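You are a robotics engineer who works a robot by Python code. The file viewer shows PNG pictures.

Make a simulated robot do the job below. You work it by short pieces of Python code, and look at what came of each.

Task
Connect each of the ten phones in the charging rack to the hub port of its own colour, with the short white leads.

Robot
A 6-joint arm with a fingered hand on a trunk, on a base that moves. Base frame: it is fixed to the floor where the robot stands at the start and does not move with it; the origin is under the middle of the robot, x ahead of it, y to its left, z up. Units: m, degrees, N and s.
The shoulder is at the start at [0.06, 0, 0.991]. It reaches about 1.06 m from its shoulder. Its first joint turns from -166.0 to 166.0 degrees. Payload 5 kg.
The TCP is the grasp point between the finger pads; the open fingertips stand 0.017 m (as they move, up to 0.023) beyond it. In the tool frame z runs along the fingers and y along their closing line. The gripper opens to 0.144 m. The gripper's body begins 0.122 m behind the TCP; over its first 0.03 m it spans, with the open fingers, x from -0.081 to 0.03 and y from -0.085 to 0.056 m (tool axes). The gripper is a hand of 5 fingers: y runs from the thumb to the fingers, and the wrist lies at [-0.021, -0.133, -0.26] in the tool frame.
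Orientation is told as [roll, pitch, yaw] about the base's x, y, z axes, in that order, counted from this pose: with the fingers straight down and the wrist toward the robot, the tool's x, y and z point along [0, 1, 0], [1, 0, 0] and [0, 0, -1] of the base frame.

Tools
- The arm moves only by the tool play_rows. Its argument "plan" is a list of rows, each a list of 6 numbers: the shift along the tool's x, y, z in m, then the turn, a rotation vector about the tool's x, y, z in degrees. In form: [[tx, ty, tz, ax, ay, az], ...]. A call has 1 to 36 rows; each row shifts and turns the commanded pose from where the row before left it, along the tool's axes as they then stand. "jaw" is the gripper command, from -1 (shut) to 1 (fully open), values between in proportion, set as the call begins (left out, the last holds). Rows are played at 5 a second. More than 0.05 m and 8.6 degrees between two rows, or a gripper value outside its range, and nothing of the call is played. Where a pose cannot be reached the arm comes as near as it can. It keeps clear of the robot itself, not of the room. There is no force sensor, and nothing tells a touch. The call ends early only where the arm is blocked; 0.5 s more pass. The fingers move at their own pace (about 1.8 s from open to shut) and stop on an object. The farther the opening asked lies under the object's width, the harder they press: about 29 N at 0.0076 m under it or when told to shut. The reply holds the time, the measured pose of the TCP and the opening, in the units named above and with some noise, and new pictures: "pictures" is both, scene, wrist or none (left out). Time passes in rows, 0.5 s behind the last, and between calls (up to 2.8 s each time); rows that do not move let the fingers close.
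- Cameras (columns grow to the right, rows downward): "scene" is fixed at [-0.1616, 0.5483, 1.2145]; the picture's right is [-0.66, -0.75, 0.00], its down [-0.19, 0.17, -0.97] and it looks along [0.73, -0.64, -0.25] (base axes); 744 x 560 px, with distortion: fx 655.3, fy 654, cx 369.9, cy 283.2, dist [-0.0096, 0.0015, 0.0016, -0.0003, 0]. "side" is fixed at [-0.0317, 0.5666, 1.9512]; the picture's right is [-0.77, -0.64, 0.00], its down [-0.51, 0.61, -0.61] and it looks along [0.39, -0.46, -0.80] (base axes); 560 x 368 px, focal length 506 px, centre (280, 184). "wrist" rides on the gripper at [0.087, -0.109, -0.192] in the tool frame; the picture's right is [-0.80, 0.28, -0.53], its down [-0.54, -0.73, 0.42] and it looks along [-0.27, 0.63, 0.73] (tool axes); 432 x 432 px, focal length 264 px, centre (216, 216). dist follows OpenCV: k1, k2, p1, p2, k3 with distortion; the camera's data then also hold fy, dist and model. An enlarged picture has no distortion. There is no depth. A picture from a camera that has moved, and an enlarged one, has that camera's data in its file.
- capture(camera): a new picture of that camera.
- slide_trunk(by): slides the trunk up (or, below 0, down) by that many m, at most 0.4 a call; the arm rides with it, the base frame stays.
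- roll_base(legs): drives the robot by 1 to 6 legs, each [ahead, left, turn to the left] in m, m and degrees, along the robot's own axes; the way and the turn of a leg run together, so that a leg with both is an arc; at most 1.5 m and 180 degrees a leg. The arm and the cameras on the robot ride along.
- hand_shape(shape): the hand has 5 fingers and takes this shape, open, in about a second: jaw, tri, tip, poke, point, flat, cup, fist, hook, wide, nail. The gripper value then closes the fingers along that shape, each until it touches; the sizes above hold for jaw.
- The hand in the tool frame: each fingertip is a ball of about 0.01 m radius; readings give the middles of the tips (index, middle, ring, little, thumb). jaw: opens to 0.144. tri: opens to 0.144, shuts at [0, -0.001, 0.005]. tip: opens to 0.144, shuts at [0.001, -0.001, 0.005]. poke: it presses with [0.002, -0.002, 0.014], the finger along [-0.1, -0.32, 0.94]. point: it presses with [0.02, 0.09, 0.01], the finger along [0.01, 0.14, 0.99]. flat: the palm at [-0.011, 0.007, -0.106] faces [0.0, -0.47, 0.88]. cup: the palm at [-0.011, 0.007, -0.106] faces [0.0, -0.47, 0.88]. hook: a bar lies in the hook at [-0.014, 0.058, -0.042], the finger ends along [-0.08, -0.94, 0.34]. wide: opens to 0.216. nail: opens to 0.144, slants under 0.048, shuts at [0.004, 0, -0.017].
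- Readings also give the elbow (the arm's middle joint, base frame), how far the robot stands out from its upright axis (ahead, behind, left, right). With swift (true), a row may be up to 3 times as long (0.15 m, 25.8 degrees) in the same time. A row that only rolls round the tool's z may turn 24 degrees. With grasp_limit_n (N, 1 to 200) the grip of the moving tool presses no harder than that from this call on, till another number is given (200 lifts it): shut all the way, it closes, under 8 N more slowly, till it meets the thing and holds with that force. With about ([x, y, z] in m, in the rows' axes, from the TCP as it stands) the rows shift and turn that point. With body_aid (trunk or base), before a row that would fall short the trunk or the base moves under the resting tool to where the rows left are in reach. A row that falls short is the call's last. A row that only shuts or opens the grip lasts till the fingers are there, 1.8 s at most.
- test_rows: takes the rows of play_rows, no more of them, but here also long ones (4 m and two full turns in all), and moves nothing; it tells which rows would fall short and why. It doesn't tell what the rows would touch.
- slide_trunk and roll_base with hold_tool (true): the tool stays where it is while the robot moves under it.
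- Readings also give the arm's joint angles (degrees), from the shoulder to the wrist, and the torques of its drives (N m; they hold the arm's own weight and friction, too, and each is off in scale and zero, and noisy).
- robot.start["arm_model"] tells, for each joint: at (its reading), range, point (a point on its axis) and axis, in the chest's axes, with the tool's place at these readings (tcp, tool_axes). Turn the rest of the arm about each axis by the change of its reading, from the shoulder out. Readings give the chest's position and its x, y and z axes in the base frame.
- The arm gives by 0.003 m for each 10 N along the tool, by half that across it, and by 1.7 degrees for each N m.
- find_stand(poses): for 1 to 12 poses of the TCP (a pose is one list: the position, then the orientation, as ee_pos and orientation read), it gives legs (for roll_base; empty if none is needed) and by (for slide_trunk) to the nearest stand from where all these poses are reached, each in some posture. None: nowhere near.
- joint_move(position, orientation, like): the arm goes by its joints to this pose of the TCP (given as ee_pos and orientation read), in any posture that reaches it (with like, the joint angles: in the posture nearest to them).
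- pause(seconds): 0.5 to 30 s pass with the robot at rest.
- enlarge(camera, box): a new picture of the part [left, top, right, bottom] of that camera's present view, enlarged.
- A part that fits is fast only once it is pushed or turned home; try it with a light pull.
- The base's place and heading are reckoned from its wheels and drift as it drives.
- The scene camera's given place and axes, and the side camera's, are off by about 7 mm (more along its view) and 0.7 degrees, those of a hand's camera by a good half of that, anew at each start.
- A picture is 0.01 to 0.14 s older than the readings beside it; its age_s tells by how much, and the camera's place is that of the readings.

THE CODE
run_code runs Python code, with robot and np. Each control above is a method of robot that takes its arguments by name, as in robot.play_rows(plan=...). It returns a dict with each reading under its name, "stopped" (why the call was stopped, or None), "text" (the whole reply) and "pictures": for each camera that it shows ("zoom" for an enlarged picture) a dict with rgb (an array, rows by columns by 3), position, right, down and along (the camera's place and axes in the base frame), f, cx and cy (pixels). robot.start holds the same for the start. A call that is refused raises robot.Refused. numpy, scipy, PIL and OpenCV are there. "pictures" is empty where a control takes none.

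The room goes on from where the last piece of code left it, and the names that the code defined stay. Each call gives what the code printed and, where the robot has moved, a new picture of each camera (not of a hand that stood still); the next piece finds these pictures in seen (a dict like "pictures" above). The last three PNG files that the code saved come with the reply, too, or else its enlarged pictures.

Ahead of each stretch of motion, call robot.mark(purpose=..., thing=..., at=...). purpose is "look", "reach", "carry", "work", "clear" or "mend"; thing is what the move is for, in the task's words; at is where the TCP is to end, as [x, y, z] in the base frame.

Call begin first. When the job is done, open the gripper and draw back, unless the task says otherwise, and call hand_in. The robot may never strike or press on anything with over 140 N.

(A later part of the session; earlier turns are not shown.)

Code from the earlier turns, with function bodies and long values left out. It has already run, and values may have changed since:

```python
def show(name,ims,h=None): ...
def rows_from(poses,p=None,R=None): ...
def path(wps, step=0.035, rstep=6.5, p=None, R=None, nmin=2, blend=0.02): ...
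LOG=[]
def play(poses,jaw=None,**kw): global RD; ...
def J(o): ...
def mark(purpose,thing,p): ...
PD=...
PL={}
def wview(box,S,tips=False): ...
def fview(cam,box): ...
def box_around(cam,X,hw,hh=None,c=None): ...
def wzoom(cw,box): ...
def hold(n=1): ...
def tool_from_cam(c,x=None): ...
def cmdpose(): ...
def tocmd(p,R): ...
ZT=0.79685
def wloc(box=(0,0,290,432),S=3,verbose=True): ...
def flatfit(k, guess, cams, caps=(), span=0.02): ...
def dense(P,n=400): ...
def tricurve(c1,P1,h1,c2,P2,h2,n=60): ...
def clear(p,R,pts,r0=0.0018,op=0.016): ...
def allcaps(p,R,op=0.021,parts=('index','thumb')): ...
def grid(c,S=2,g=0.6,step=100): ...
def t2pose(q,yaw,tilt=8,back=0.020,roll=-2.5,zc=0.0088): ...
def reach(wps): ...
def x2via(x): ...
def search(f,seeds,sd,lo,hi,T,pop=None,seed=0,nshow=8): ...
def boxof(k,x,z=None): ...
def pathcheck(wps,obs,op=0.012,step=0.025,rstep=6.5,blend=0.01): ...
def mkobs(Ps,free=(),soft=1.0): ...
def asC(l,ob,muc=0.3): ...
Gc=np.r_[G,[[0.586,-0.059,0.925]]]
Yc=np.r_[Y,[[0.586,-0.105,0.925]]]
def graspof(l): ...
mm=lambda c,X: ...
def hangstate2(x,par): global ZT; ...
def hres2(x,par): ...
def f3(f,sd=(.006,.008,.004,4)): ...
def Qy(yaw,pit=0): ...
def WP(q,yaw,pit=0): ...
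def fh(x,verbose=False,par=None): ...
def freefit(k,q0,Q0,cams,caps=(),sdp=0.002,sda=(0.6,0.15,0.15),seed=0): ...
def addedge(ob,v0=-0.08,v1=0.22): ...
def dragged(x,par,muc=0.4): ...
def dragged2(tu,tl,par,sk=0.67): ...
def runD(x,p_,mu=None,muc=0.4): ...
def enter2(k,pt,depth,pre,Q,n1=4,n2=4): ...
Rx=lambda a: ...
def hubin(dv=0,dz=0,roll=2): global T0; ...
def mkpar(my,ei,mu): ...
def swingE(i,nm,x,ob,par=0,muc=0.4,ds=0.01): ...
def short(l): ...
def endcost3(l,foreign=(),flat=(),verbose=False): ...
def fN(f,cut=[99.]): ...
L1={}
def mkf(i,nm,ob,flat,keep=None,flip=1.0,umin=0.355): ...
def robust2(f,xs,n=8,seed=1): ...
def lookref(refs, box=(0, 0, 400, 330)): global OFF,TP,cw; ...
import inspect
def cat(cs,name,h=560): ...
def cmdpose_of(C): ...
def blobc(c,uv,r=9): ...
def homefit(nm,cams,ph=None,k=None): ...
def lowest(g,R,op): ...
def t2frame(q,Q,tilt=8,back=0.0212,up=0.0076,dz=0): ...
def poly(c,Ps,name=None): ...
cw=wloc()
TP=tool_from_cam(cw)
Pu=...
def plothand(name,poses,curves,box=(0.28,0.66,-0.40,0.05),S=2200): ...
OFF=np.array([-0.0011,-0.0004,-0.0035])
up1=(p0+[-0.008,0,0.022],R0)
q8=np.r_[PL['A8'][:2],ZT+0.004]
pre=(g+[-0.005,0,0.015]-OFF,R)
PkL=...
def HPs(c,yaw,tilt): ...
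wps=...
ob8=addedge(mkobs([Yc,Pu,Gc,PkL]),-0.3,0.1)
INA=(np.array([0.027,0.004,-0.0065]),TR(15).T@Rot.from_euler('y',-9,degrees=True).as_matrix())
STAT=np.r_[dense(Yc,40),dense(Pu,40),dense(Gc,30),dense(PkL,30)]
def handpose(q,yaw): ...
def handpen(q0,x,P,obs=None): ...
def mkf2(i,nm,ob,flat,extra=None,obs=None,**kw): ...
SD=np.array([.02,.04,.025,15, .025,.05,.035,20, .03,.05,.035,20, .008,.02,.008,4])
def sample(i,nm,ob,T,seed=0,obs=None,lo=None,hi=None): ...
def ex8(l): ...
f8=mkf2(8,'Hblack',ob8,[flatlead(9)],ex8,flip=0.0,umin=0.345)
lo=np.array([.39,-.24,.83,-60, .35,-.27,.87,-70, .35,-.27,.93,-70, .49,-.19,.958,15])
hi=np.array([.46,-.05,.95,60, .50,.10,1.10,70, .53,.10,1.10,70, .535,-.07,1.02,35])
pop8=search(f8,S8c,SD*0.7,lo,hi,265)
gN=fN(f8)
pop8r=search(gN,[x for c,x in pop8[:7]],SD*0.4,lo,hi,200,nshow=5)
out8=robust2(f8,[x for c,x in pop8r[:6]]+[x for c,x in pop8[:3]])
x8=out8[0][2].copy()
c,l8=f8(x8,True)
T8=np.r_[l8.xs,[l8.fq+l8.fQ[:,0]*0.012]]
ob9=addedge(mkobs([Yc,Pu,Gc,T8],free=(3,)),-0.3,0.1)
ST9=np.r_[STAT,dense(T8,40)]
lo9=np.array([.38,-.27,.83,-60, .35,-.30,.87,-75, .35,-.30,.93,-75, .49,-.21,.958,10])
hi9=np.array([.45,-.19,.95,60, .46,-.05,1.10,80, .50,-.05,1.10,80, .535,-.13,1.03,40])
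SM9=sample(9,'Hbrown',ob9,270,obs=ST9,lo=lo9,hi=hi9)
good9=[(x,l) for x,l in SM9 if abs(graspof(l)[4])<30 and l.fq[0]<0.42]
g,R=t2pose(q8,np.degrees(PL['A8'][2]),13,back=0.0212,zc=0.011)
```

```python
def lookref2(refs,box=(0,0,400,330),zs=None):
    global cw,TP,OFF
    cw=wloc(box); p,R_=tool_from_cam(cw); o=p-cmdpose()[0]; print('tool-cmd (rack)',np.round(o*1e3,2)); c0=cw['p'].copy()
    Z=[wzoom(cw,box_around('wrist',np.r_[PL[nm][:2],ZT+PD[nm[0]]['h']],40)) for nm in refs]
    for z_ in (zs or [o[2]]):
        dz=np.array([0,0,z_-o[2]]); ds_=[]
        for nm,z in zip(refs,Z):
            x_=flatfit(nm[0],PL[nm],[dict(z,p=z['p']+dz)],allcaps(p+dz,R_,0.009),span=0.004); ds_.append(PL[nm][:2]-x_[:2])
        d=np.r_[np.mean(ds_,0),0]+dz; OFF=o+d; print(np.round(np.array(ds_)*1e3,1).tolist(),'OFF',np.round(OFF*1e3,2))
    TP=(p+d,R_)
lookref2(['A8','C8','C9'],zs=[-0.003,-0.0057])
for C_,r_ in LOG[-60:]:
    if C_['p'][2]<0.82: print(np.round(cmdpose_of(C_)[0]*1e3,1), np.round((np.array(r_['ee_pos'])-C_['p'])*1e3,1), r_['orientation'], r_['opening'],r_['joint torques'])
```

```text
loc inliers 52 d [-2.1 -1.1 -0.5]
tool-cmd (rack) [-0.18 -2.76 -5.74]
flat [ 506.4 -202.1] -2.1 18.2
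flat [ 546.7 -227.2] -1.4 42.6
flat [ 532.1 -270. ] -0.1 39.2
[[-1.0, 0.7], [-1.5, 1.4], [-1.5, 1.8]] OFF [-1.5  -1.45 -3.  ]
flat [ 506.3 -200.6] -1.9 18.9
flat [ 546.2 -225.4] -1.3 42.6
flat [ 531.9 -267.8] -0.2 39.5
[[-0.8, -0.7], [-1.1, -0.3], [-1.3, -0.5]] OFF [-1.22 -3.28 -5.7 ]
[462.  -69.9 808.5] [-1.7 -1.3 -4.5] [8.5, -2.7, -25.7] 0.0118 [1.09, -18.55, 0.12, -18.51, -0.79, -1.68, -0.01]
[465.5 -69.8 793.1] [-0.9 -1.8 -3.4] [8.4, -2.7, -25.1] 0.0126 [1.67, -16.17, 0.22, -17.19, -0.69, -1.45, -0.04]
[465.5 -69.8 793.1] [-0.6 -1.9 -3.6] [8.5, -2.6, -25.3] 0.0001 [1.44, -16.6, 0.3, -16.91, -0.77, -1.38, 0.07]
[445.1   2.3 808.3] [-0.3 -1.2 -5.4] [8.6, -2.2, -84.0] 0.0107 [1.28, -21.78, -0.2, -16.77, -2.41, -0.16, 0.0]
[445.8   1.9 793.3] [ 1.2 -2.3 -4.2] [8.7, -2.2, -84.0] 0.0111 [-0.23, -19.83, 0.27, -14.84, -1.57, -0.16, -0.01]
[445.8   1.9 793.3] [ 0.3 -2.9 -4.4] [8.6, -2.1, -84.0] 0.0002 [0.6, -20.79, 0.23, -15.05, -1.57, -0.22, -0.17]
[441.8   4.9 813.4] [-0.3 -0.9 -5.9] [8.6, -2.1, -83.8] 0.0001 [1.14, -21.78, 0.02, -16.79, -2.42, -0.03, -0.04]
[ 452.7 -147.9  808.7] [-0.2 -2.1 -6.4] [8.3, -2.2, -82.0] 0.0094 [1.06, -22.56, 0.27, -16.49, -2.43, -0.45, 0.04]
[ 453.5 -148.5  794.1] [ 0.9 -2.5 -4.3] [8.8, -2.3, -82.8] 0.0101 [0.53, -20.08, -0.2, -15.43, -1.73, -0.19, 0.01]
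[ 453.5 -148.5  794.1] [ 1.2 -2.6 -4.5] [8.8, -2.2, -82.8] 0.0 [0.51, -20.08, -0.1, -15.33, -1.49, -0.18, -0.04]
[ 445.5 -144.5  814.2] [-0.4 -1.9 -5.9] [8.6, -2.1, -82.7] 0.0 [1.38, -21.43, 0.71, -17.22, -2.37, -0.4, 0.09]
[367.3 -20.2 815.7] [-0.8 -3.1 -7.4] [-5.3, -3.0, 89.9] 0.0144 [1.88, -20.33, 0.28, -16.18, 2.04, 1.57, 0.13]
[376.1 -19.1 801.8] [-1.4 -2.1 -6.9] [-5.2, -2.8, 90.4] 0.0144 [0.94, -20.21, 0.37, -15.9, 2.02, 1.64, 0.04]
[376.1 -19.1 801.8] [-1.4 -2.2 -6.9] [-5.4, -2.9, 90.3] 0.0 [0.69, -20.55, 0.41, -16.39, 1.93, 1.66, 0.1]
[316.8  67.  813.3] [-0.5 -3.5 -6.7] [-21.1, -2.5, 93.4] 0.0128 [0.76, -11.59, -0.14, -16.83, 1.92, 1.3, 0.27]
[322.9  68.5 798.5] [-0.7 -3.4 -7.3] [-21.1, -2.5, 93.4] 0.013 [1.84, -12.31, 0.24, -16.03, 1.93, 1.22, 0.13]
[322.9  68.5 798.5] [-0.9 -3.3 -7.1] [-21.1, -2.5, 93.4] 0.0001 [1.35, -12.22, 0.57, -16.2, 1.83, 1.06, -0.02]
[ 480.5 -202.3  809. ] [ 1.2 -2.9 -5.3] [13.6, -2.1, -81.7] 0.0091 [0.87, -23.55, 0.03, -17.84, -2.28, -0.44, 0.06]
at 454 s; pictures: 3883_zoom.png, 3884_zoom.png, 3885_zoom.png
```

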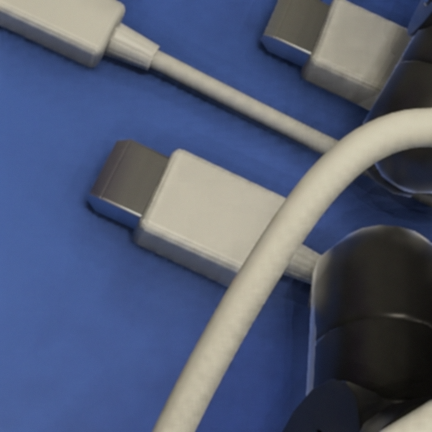

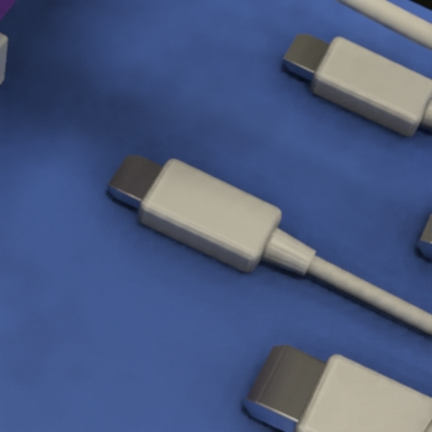

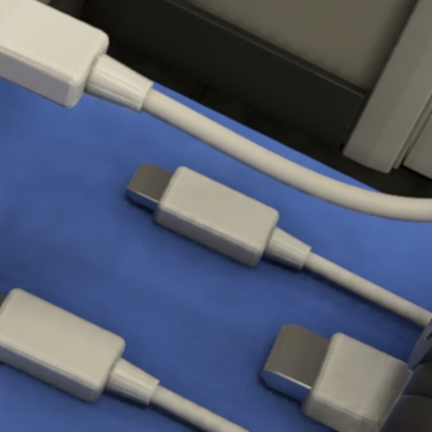

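```python
OFF=np.array([-0.0012,-0.0031,-0.0043])
t=tocmd(g-OFF,R); mark('reach','white lead 8, hub plug',t[0])
play(path([tocmd(g-OFF+[0,0,0.008],R),t],nmin=4,blend=0.004))
zz=wview((130,190,290,330),4)
play(hold(2),jaw=-1,grasp_limit_n=10)
zz2=wview((130,190,290,330),4); ss2=fview('scene',box_around('scene',q8+[-0.015,0,0.008],36))
show('a',[zz,zz2,ss2],460)
```

```text
t 455.0 stop None cmd [ 485.6 -199.6  794.8] open 0.0092 tips [  5.2  15.7 -15.9   3.4 -15.9 -17.3] tq [0.85, -21.31, 0.26, -15.33, -1.6, -0.01, -0.1] chz 0.8714
t 456.1 stop None cmd [ 485.6 -199.6  794.8] open 0.0 tips [  5.1   8.7 -14.7   3.2  -9.8 -17. ] tq [0.08, -20.6, 0.25, -15.59, -1.71, -0.41, 0.03] chz 0.8713
at 456 s; pictures: scene, wrist, side, a.png
```

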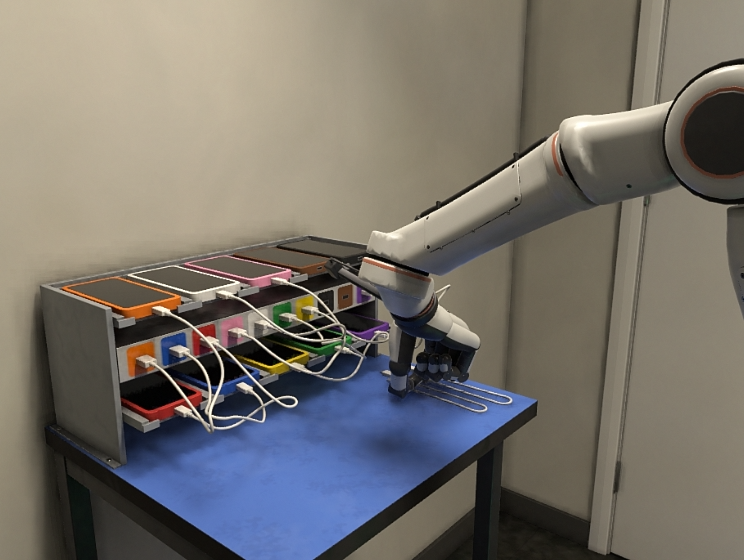

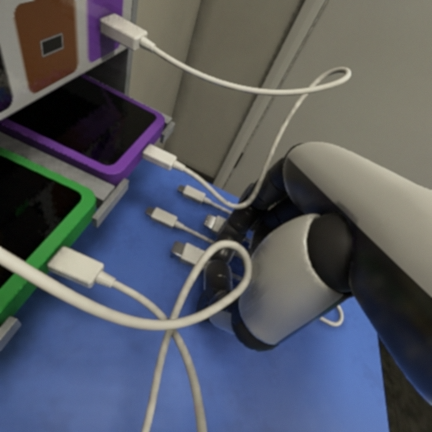

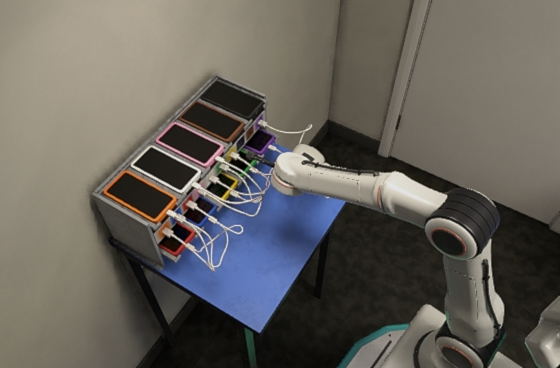

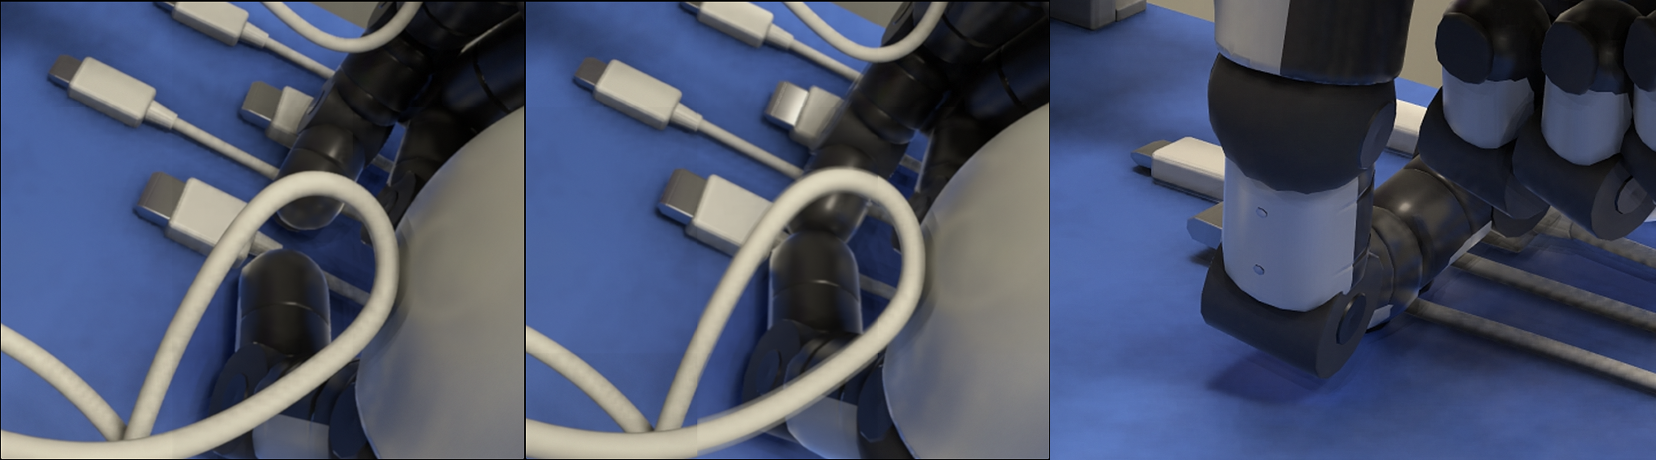

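```python
IN=(INA[0].copy(),INA[1].copy()); IN=(np.array([0.026,0.0,-0.006]),IN[1])
cands=[]
for c0 in [o[2] for o in out8[:4]]:
    x=c0.copy(); x[0]=0.443; x[2]=min(x[2],0.88); cands.append(x)
cands.append(np.array([0.443,-0.165,0.87,0, 0.355,-0.10,1.07,-45, 0.40,-0.055,1.0,-33, 0.53,-0.11,0.974,20]))
cands.append(np.array([0.443,-0.165,0.87,0, 0.36,-0.08,1.075,-50, 0.405,-0.04,1.0,-35, 0.53,-0.11,0.974,20]))
cands.append(np.array([0.443,-0.16,0.87,0, 0.36,-0.06,1.075,-50, 0.405,-0.03,1.0,-35, 0.53,-0.10,0.974,20]))
o2=robust2(f8,cands)
for a,b,x,md in o2[:3]: print(reach([WP(v,y) for v,y in x2via(x)]))
```

```text
12.6 14.3 [([443, -162, 880], 0), ([352, -119, 1076], -40), ([405, -77, 1007], -34), ([534, -109, 972], 18)] 
     (351,-160,801 r0 p12 y183)(361,-181,802 r0 p13 y193)(362,-131,801 r179 p12 y167)(364,-191,800 r0 p6 y199)(353,-159,802 r0 p13 y184)(362,-182,802 r0 p13 y194)(350,-115,802 r-1 p15 y169)(363,-200,800 r1 p4 y201)
13.0 14.3 [([443, -175, 880], 4), ([351, -128, 1068], -36), ([385, -43, 1013], -30), ([535, -112, 973], 18)] 
     (350,-155,801 r0 p12 y182)(360,-174,802 r0 p13 y191)(350,-132,802 r0 p15 y176)(365,-193,801 r0 p7 y199)(354,-178,801 r0 p12 y190)(362,-179,802 r0 p13 y193)(364,-125,801 r178 p12 y164)(361,-193,800 r2 p6 y197)
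14.1 22.2 [([443, -166, 880], -5), ([350, -97, 1066], -38), ([403, -78, 1014], -41), ([531, -105, 974], 18)] 
     (352,-155,801 r0 p12 y182)(361,-180,802 r0 p13 y193)(322,-102,802 r0 p16 y165)(364,-188,801 r0 p9 y197)(367,-186,802 r0 p13 y196)(363,-184,802 r0 p13 y194)(370,-114,801 r176 p11 y160)(369,-191,800 r3 p5 y200)
14.6 20.3 [([443, -167, 880], -6), ([353, -117, 1076], -38), ([404, -80, 1017], -40), ([533, -104, 973], 19)] 
     (357,-184,801 r0 p12 y192)(362,-180,802 r0 p13 y193)(366,-116,801 r177 p12 y161)(372,-201,800 r3 p3 y204)(350,-154,801 r0 p12 y182)(364,-190,802 r0 p13 y196)(360,-125,801 r179 p12 y165)(363,-189,801 r0 p7 y197)
16.9 22.5 [([443, -165, 870], 0), ([360, -80, 1075], -50), ([405, -40, 1000], -35), ([530, -110, 974], 20)] 
     (385,-119,802 r85 p1 y164)(368,-202,802 r1 p13 y201)(396,-94,803 r90 p10 y153)(361,-188,801 r0 p8 y197)(381,-129,802 r86 p1 y167)(355,-145,802 r0 p13 y180)(394,-96,803 r90 p9 y154)(363,-182,801 r0 p8 y196)
ok
ok
ok
at 456 s; pictures: scene, wrist, side
```

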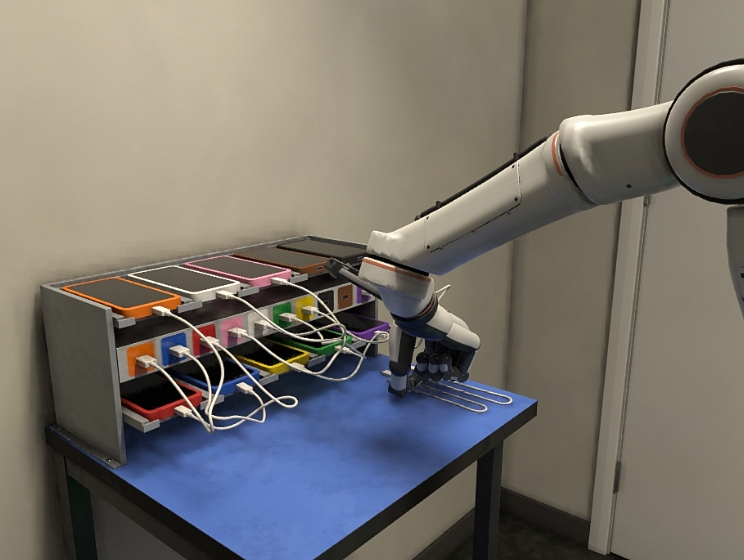

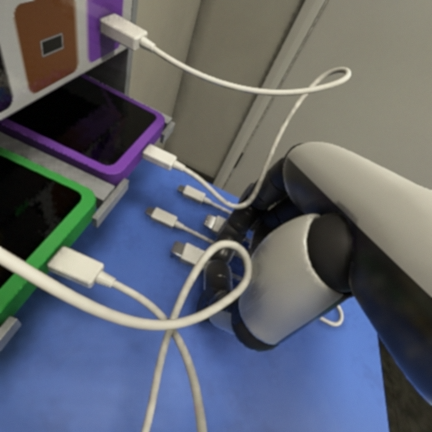

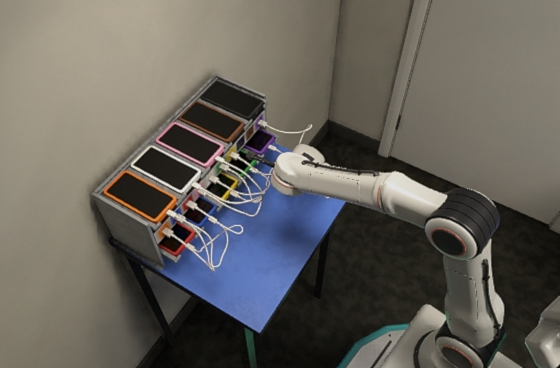

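```python
x8=o2[0][2]; OFF=np.array([-0.002,-0.003,-0.0055])
p0,R0=cmdpose()
wps=[(p0+[-0.008,0,0.021],R0)]+[WP(v,y) for v,y in x2via(x8)]
pp=pathcheck(wps,{'pink':dense(PkL),'gr':dense(Gc),'ye':dense(Yc),'pu':dense(Pu)},op=0.0,step=0.016,rstep=5,blend=0.008)
t=robot.test_rows(plan=rows_from(pp[:36]))['text'][:60]; print(len(pp),t)
```

```text
[ 477 -204  793] 1 pink thu 101 | gr thu 27 | ye thu -4 | pu ind -0 rack 83.9 cam [519 -85 998]
[ 474 -204  800] 1 pink thu 100 | gr thu 29 | ye thu -2 | pu ind 1 rack 85.9 cam [ 516  -85 1006]
[ 470 -203  808] 1 pink thu 100 | gr thu 31 | ye thu 2 | pu ind 3 rack 89.4 cam [ 512  -84 1014]
[ 464 -199  815] 1 pink thu 97 | gr thu 33 | ye thu 6 | pu ind 7 rack 95.0 cam [ 509  -81 1021]
[ 457 -194  823] 0 pink thu 95 | gr thu 35 | ye thu 13 | pu ind 12 rack 100.8 cam [ 505  -77 1028]
[ 450 -189  831] 0 pink thu 92 | gr thu 38 | ye thu 20 | pu ind 19 rack 107.1 cam [ 501  -73 1036]
[ 442 -183  839] 0 pink thu 90 | gr thu 42 | ye thu 29 | pu ind 26 rack 114.8 cam [ 497  -69 1044]
[ 433 -176  849] 0 pink thu 88 | gr thu 46 | ye thu 37 | pu ind 36 rack 123.3 cam [ 492  -64 1053]
[ 424 -170  858] 0 pink thu 86 | gr thu 52 | ye thu 45 | pu ind 48 rack 132.8 cam [ 487  -59 1063]
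[ 414 -163  869] 0 pink thu 86 | gr thu 59 | ye thu 50 | pu ind 57 rack 142.8 cam [ 482  -54 1073]
[ 408 -159  883] -3 pink thu 87 | gr thu 66 | ye thu 52 | pu ind 67 rack 152.2 cam [ 481  -53 1087]
[ 401 -154  898] -6 pink thu 89 | gr thu 75 | ye thu 58 | pu ind 78 rack 162.2 cam [ 480  -52 1102]
[ 394 -149  914] -9 pink thu 91 | gr thu 85 | ye thu 68 | pu ind 89 rack 173.1 cam [ 479  -52 1118]
[ 387 -145  930] -13 pink thu 95 | gr thu 97 | ye thu 80 | pu ind 100 rack 184.3 cam [ 477  -53 1133]
[ 380 -140  946] -16 pink thu 101 | gr thu 109 | ye thu 93 | pu ind 114 rack 196.5 cam [ 475  -53 1150]
[ 373 -135  963] -19 pink thu 109 | gr thu 123 | ye thu 109 | pu ind 129 rack 203.3 cam [ 473  -54 1166]
[ 366 -130  979] -23 pink thu 118 | gr thu 136 | ye thu 125 | pu ind 143 rack 209.3 cam [ 470  -55 1183]
[ 358 -125  996] -26 pink thu 129 | gr thu 150 | ye thu 142 | pu ind 158 rack 216.6 cam [ 467  -57 1200]
[ 351 -119 1013] -30 pink thu 142 | gr thu 165 | ye thu 160 | pu ind 173 rack 225.2 cam [ 464  -58 1217]
[ 343 -114 1031] -33 pink thu 155 | gr thu 180 | ye thu 178 | pu ind 188 rack 234.8 cam [ 460  -60 1234]
[ 336 -109 1048] -37 pink thu 169 | gr thu 196 | ye thu 196 | pu ind 204 rack 245.3 cam [ 456  -62 1251]
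[ 331 -103 1060] -40 pink thu 178 | gr thu 207 | ye thu 208 | pu ind 216 rack 252.2 cam [ 454  -63 1263]
[ 340  -96 1049] -39 pink thu 163 | gr thu 192 | ye thu 197 | pu ind 210 rack 240.2 cam [ 462  -53 1252]
[ 351  -88 1035] -38 pink thu 146 | gr thu 174 | ye thu 183 | pu ind 204 rack 226.5 cam [ 471  -43 1238]
[ 361  -80 1021] -37 pink thu 129 | gr thu 156 | ye thu 170 | pu ind 198 rack 213.7 cam [ 481  -32 1225]
[ 371  -72 1008] -36 pink thu 113 | gr thu 139 | ye ind 158 | pu ind 192 rack 201.4 cam [ 490  -22 1212]
[382 -67 996] -34 pink thu 98 | gr thu 124 | ye ind 146 | pu ind 186 rack 188.8 cam [ 499  -14 1200]
[394 -71 992] -29 pink thu 88 | gr thu 117 | ye ind 133 | pu ind 171 rack 179.5 cam [ 506   -7 1195]
[407 -76 988] -23 pink thu 79 | gr thu 111 | ye ind 120 | pu ind 154 rack 170.7 cam [ 513   -3 1192]
[419 -82 985] -18 pink thu 71 | gr thu 106 | ye ind 108 | pu ind 139 rack 161.9 cam [ 518    1 1188]
[431 -87 981] -13 pink thu 63 | gr thu 102 | ye ind 98 | pu ind 125 rack 153.0 cam [ 522    4 1185]
[442 -91 978] -9 pink thu 57 | gr thu 98 | ye ind 89 | pu ind 113 rack 144.6 cam [ 525    7 1182]
[453 -96 975] -4 pink thu 51 | gr thu 96 | ye ind 81 | pu ind 103 rack 136.5 cam [ 528    8 1179]
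[ 463 -100  972] 0 pink thu 46 | gr thu 92 | ye ind 75 | pu ind 95 rack 127.6 cam [ 530    9 1176]
[ 472 -104  970] 4 pink thu 42 | gr thu 88 | ye ind 69 | pu ind 90 rack 117.3 cam [ 532   10 1174]
[ 480 -108  968] 7 pink thu 39 | gr thu 85 | ye ind 64 | pu ind 86 rack 106.1 cam [ 533   10 1171]
[ 488 -111  965] 11 pink thu 37 | gr thu 82 | ye ind 60 | pu ind 84 rack 95.9 cam [ 534    9 1169]
[ 495 -114  963] 13 pink thu 36 | gr thu 79 | ye ind 56 | pu mid 83 rack 86.8 cam [ 535    8 1167]
[ 501 -117  962] 16 pink thu 35 | gr thu 77 | ye ind 54 | pu mid 80 rack 78.9 cam [ 535    7 1166]
[ 506 -119  960] 18 pink thu 35 | gr thu 75 | ye ind 52 | pu mid 78 rack 72.3 cam [ 536    7 1164]
40 every row is in reach
fingertips at the last pose, as now be
at 456 s; pictures: scene, wrist, side
```

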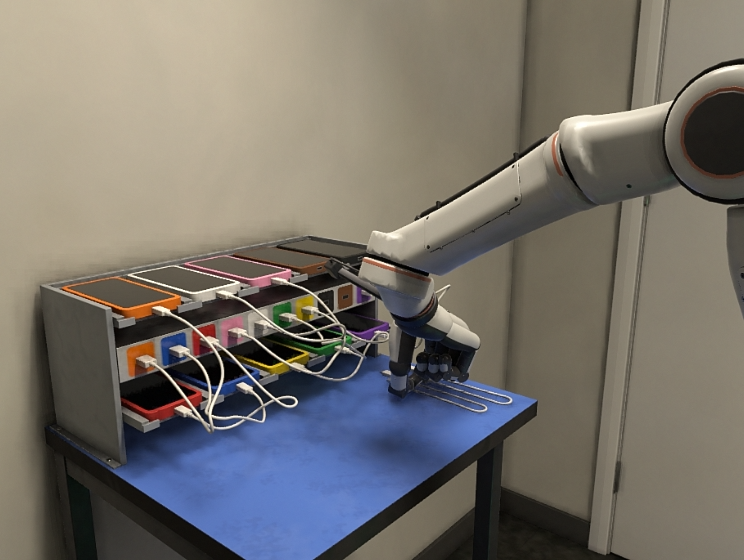

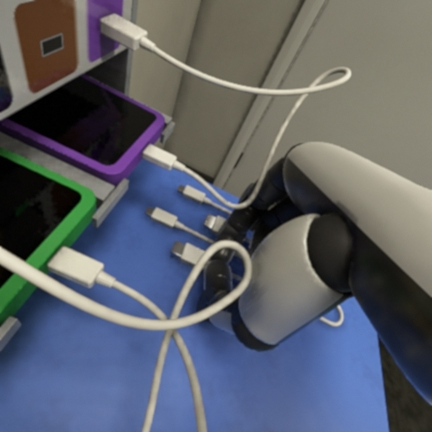

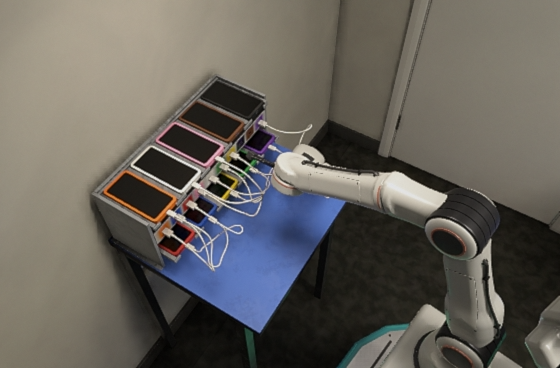

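```python
mark('carry','lead 8 to the black hub port',tocmd(*wps[-1])[0])
play(path([tocmd(*w) for w in wps[:3]],step=0.016,rstep=5,blend=0.008))
def simto(i,vias,ob,par,muc):
    return asC(L1[i,par],ob,muc).go([(a-[0.002,0,0],Qy(b,0)) for a,b in vias],ds=0.01,dr=4)
ls=[simto(8,x2via(x8)[:2],ob8,p_,(.4,.2,.7,.4)[p_]) for p_ in range(4)]
for l in ls: print(short(l))
cS_=fview('scene',(300,190,560,480)); cD_=fview('side',(230,110,380,260))
tail=lambda l:np.r_[l.xs,[l.fq]]
show('a',[poly(cS_,[tail(l) for l in ls])],900); show('b',[poly(cD_,[tail(l) for l in ls])],700)
```

```text
t 462.3 stop None cmd [ 334.3  -99.5 1072.6] open 0.0 tips [  5.1   8.7 -14.7   3.2  -9.8 -17. ] tq [0.63, -18.44, -0.13, -15.75, -2.08, -1.57, 0.13] chz 0.8713
(323,-119,814 r79 p74 y-50)
(323,-108,814 r89 p75 y-40)
(300,-99,819 r65 p81 y-63)
(351,-143,813 r94 p62 y-43)
at 464 s; pictures: scene, wrist, side, a.png, b.png
```

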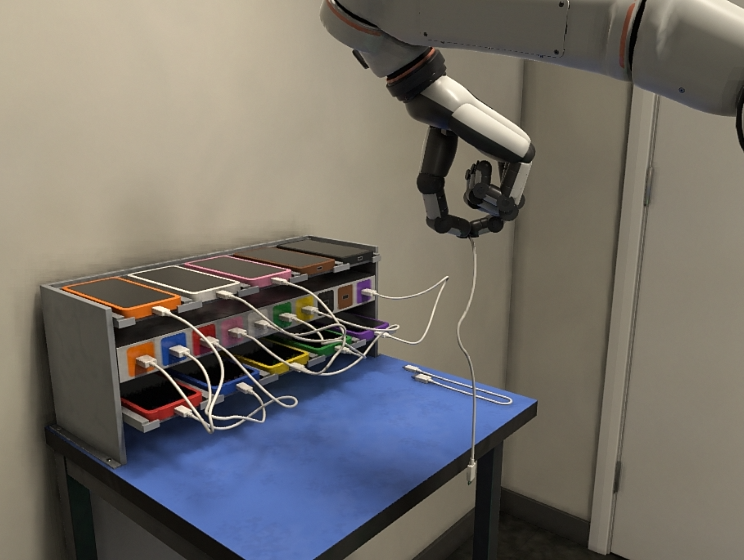

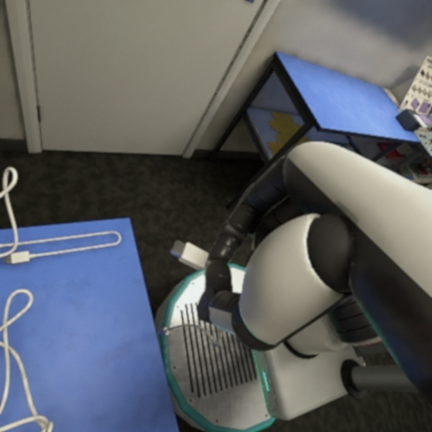

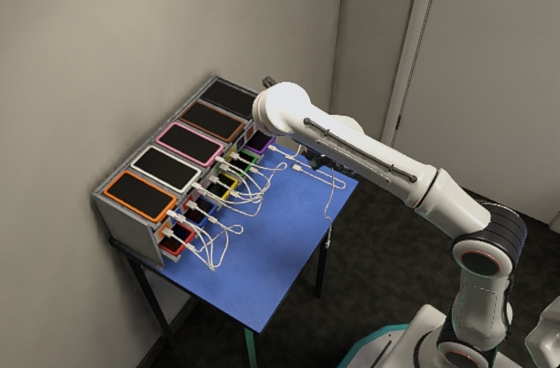

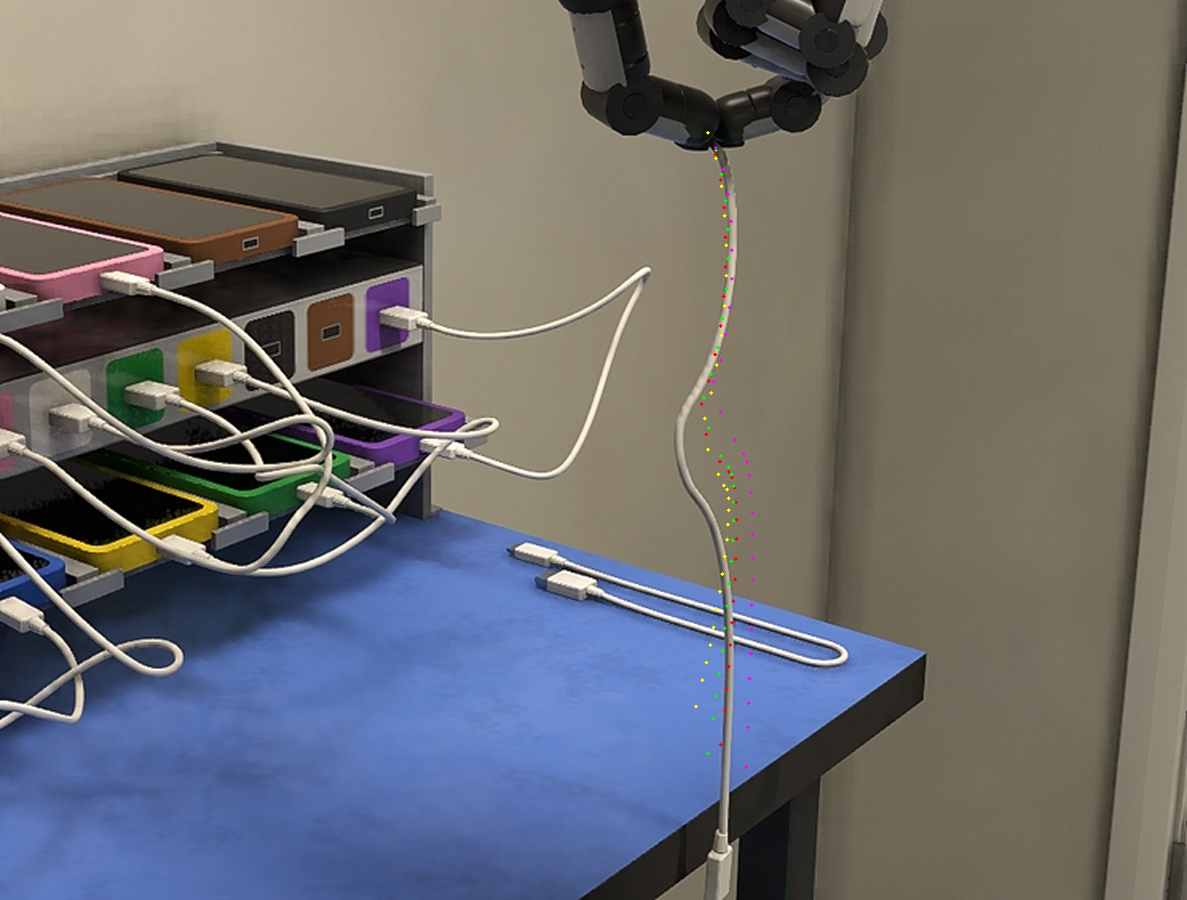

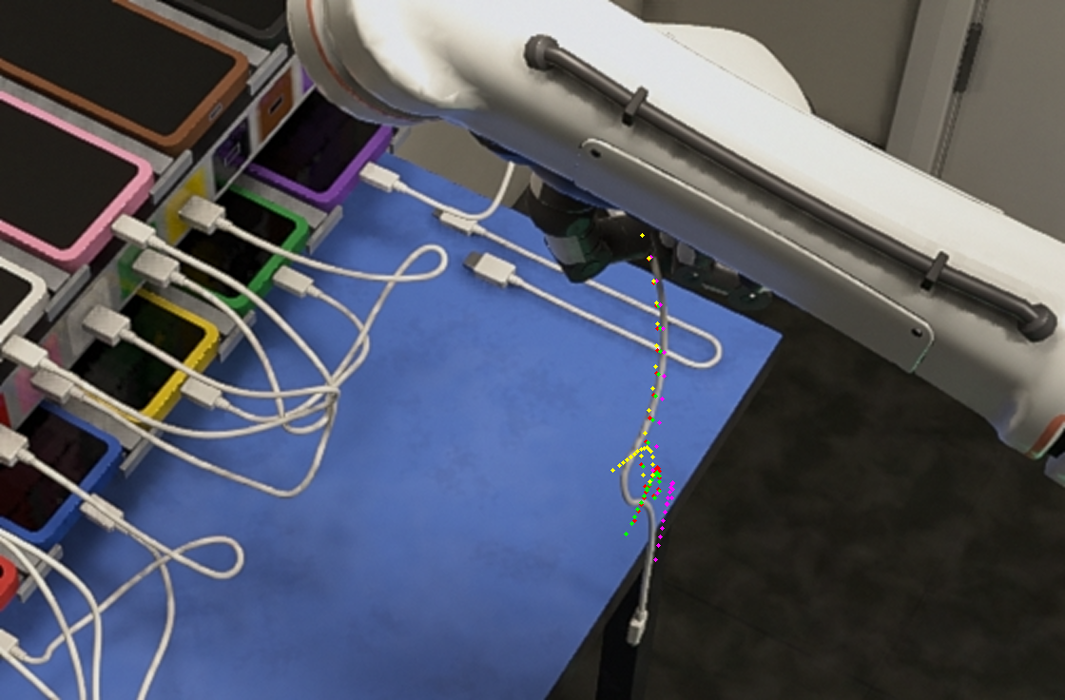

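```python
cS_=fview('scene',(380,220,560,500)); cD_=fview('side',(290,140,370,260))
show('a',[grid(cS_)],1100); show('b',[grid(cD_)],736)
print(cS_['rgb'].shape,cD_['rgb'].shape)
ss=fview('scene',(440,440,505,500)); sd_=fview('side',(310,228,346,256)); show('c',[grid(ss),grid(sd_)],500)
```

```text
(564, 744, 3) (368, 560, 3)
at 466 s; pictures: a.png, b.png, c.png
```

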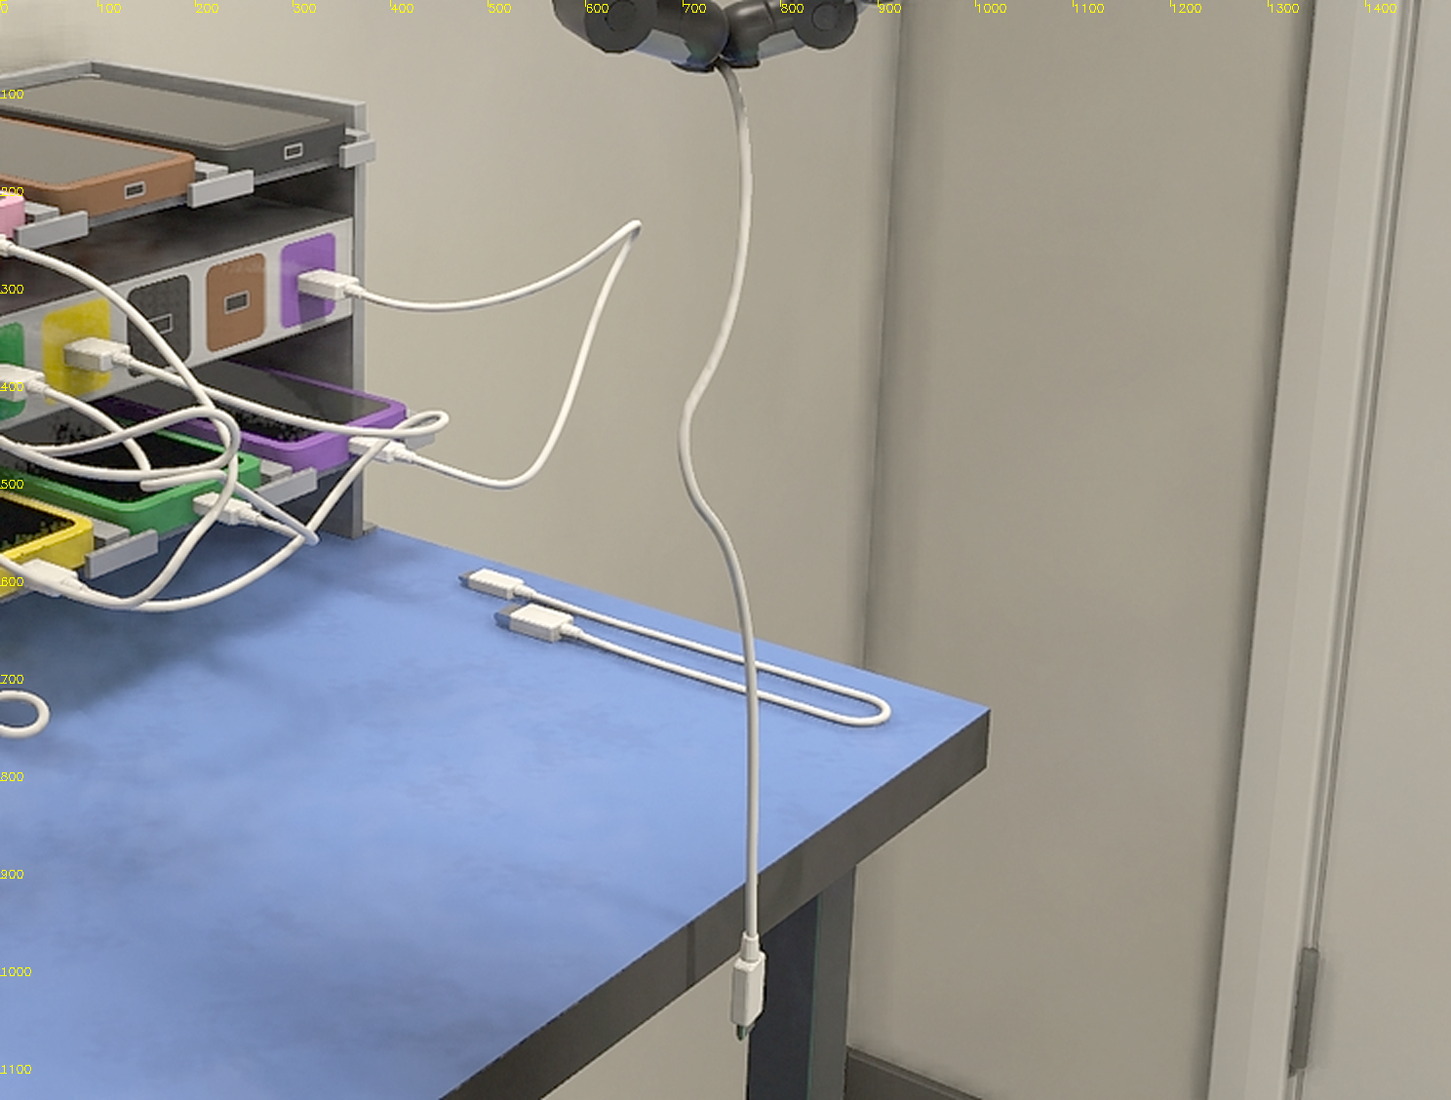

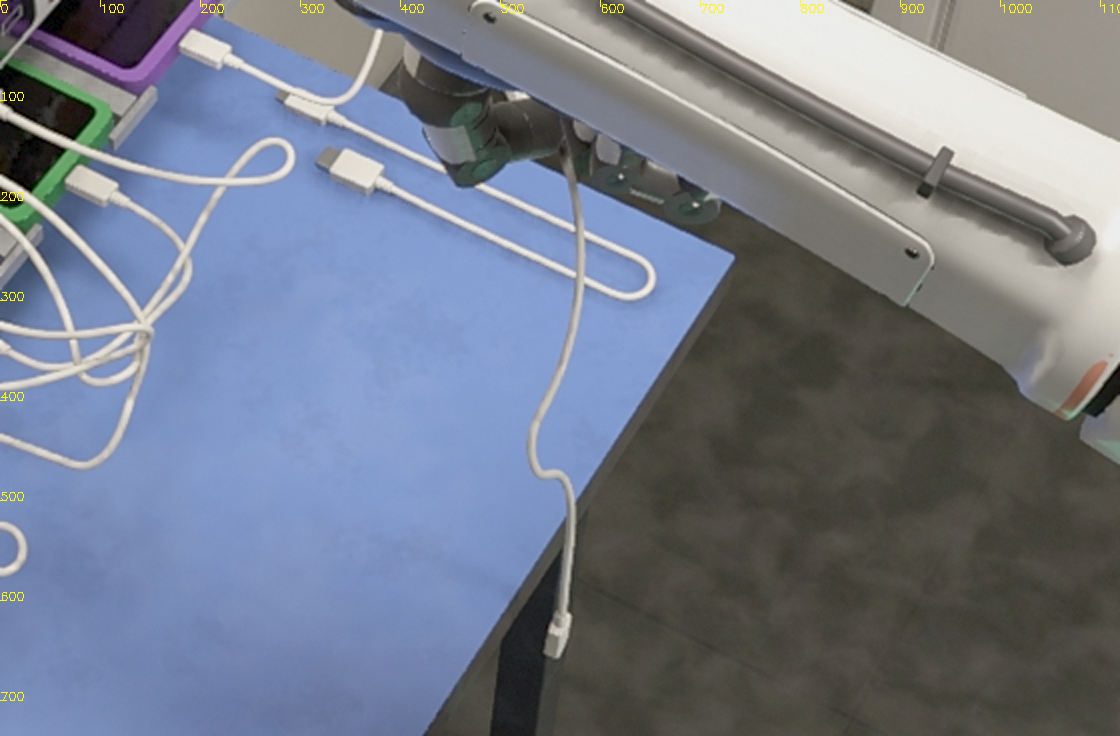

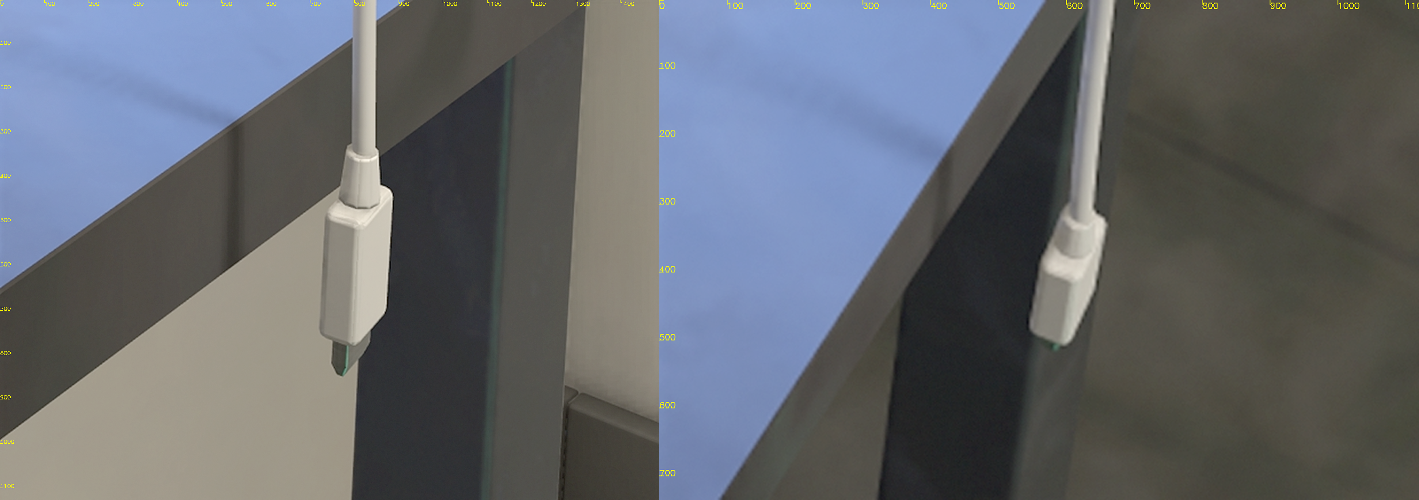

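```python
H8=tricurve(cS_,np.array([(724,66),(738,95),(745,150),(745,210),(738,290),(722,345),(697,390),(685,425),(686,470),(700,503),(722,535),(738,585),(749,660),(753,760),(753,860),(751,936),(748,990)],float),1100,cD_,np.array([(563,145),(573,180),(580,230),(580,280),(573,335),(558,380),(540,415),(532,445),(535,467),(545,474),(558,474),(568,485),(572,510),(570,560),(563,612),(558,636)],float),736)
print(np.round(H8[::3]*1e3).astype(int).tolist(),np.round(H8[-1]*1e3),np.linalg.norm(np.diff(H8,axis=0),axis=1).sum())
l=ls[0]; print(type(l).__mro__,[ (a,getattr(v,'shape',None)) for a,v in vars(l).items()])
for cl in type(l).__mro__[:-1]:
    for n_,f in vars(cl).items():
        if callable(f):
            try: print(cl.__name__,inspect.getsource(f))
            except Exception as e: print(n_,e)
```

```text
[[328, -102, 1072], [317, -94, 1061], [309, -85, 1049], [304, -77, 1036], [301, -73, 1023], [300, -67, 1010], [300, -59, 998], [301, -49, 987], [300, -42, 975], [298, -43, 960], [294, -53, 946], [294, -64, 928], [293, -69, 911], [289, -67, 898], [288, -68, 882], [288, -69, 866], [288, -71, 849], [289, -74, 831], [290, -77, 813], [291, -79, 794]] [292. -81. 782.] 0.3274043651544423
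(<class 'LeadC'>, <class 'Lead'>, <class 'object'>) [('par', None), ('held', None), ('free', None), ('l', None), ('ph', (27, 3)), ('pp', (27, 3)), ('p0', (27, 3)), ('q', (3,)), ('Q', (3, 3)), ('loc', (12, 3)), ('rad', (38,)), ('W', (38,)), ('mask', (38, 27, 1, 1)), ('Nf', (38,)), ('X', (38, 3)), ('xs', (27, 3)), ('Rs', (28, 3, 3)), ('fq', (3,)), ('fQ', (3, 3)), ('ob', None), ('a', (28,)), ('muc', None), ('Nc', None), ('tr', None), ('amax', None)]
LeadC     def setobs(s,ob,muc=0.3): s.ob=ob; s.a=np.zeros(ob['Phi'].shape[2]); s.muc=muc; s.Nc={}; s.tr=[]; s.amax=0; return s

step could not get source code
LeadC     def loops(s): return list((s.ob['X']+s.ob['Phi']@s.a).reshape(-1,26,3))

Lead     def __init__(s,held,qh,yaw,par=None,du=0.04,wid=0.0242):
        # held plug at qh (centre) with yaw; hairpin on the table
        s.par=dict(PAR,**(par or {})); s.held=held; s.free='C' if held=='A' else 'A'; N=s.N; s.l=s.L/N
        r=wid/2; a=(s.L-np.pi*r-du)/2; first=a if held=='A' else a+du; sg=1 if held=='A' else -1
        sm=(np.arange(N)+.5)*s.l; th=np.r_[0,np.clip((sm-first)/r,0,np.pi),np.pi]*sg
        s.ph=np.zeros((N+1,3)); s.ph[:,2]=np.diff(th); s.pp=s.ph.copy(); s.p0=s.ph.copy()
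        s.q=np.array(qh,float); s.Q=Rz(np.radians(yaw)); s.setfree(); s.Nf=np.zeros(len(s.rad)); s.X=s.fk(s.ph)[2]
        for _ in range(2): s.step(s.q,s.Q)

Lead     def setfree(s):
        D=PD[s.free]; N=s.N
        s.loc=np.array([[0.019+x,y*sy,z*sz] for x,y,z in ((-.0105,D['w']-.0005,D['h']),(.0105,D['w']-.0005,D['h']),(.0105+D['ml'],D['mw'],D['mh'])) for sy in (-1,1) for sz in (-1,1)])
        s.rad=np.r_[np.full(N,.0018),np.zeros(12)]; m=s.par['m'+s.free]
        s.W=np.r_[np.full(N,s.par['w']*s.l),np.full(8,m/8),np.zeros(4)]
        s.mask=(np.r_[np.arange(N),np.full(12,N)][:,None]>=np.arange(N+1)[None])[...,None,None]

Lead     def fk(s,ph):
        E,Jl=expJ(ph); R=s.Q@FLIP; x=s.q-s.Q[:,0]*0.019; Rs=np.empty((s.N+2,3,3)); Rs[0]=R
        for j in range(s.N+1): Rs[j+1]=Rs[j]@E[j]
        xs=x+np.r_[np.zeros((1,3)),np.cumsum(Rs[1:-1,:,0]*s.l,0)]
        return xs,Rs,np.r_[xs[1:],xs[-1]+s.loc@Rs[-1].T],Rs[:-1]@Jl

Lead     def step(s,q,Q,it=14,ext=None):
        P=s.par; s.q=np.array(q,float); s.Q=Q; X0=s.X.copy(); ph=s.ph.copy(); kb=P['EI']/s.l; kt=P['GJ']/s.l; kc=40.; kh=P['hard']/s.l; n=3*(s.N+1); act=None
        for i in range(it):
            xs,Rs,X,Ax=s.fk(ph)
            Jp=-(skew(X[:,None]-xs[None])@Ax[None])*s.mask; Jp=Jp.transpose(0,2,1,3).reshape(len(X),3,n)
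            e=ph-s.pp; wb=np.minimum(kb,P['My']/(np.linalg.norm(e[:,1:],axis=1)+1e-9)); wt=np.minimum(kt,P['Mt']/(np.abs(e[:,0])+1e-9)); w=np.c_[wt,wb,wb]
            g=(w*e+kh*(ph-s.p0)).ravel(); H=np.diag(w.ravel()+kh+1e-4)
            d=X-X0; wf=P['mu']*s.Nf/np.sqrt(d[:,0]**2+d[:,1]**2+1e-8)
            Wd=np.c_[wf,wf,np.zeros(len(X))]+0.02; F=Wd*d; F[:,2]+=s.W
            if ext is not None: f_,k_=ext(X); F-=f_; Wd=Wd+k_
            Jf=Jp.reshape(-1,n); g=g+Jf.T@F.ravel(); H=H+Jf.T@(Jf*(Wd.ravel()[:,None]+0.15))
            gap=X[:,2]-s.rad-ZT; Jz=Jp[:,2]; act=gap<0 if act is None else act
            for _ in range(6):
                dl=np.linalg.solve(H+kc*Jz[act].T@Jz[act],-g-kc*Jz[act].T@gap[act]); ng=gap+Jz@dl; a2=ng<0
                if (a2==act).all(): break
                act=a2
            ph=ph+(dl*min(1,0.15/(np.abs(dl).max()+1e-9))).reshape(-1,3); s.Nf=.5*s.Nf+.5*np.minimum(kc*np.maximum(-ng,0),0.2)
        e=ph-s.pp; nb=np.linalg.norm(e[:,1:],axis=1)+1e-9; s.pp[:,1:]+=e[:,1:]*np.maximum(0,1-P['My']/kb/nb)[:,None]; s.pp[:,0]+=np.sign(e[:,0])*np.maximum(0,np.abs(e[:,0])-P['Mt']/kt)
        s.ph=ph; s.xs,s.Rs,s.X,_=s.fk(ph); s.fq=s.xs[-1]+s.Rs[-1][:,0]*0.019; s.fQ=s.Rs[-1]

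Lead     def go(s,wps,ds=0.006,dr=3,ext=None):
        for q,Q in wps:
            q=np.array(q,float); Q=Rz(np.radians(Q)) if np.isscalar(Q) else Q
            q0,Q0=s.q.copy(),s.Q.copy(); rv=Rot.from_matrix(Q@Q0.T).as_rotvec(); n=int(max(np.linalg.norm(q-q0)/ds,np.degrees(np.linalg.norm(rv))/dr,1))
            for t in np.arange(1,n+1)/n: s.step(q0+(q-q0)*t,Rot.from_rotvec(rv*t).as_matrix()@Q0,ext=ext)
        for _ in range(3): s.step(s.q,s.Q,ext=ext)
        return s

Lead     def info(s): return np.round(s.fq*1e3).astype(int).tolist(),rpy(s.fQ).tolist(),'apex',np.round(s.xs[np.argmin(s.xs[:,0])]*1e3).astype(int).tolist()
at 466 s; pictures: none, as the robot has not moved
```

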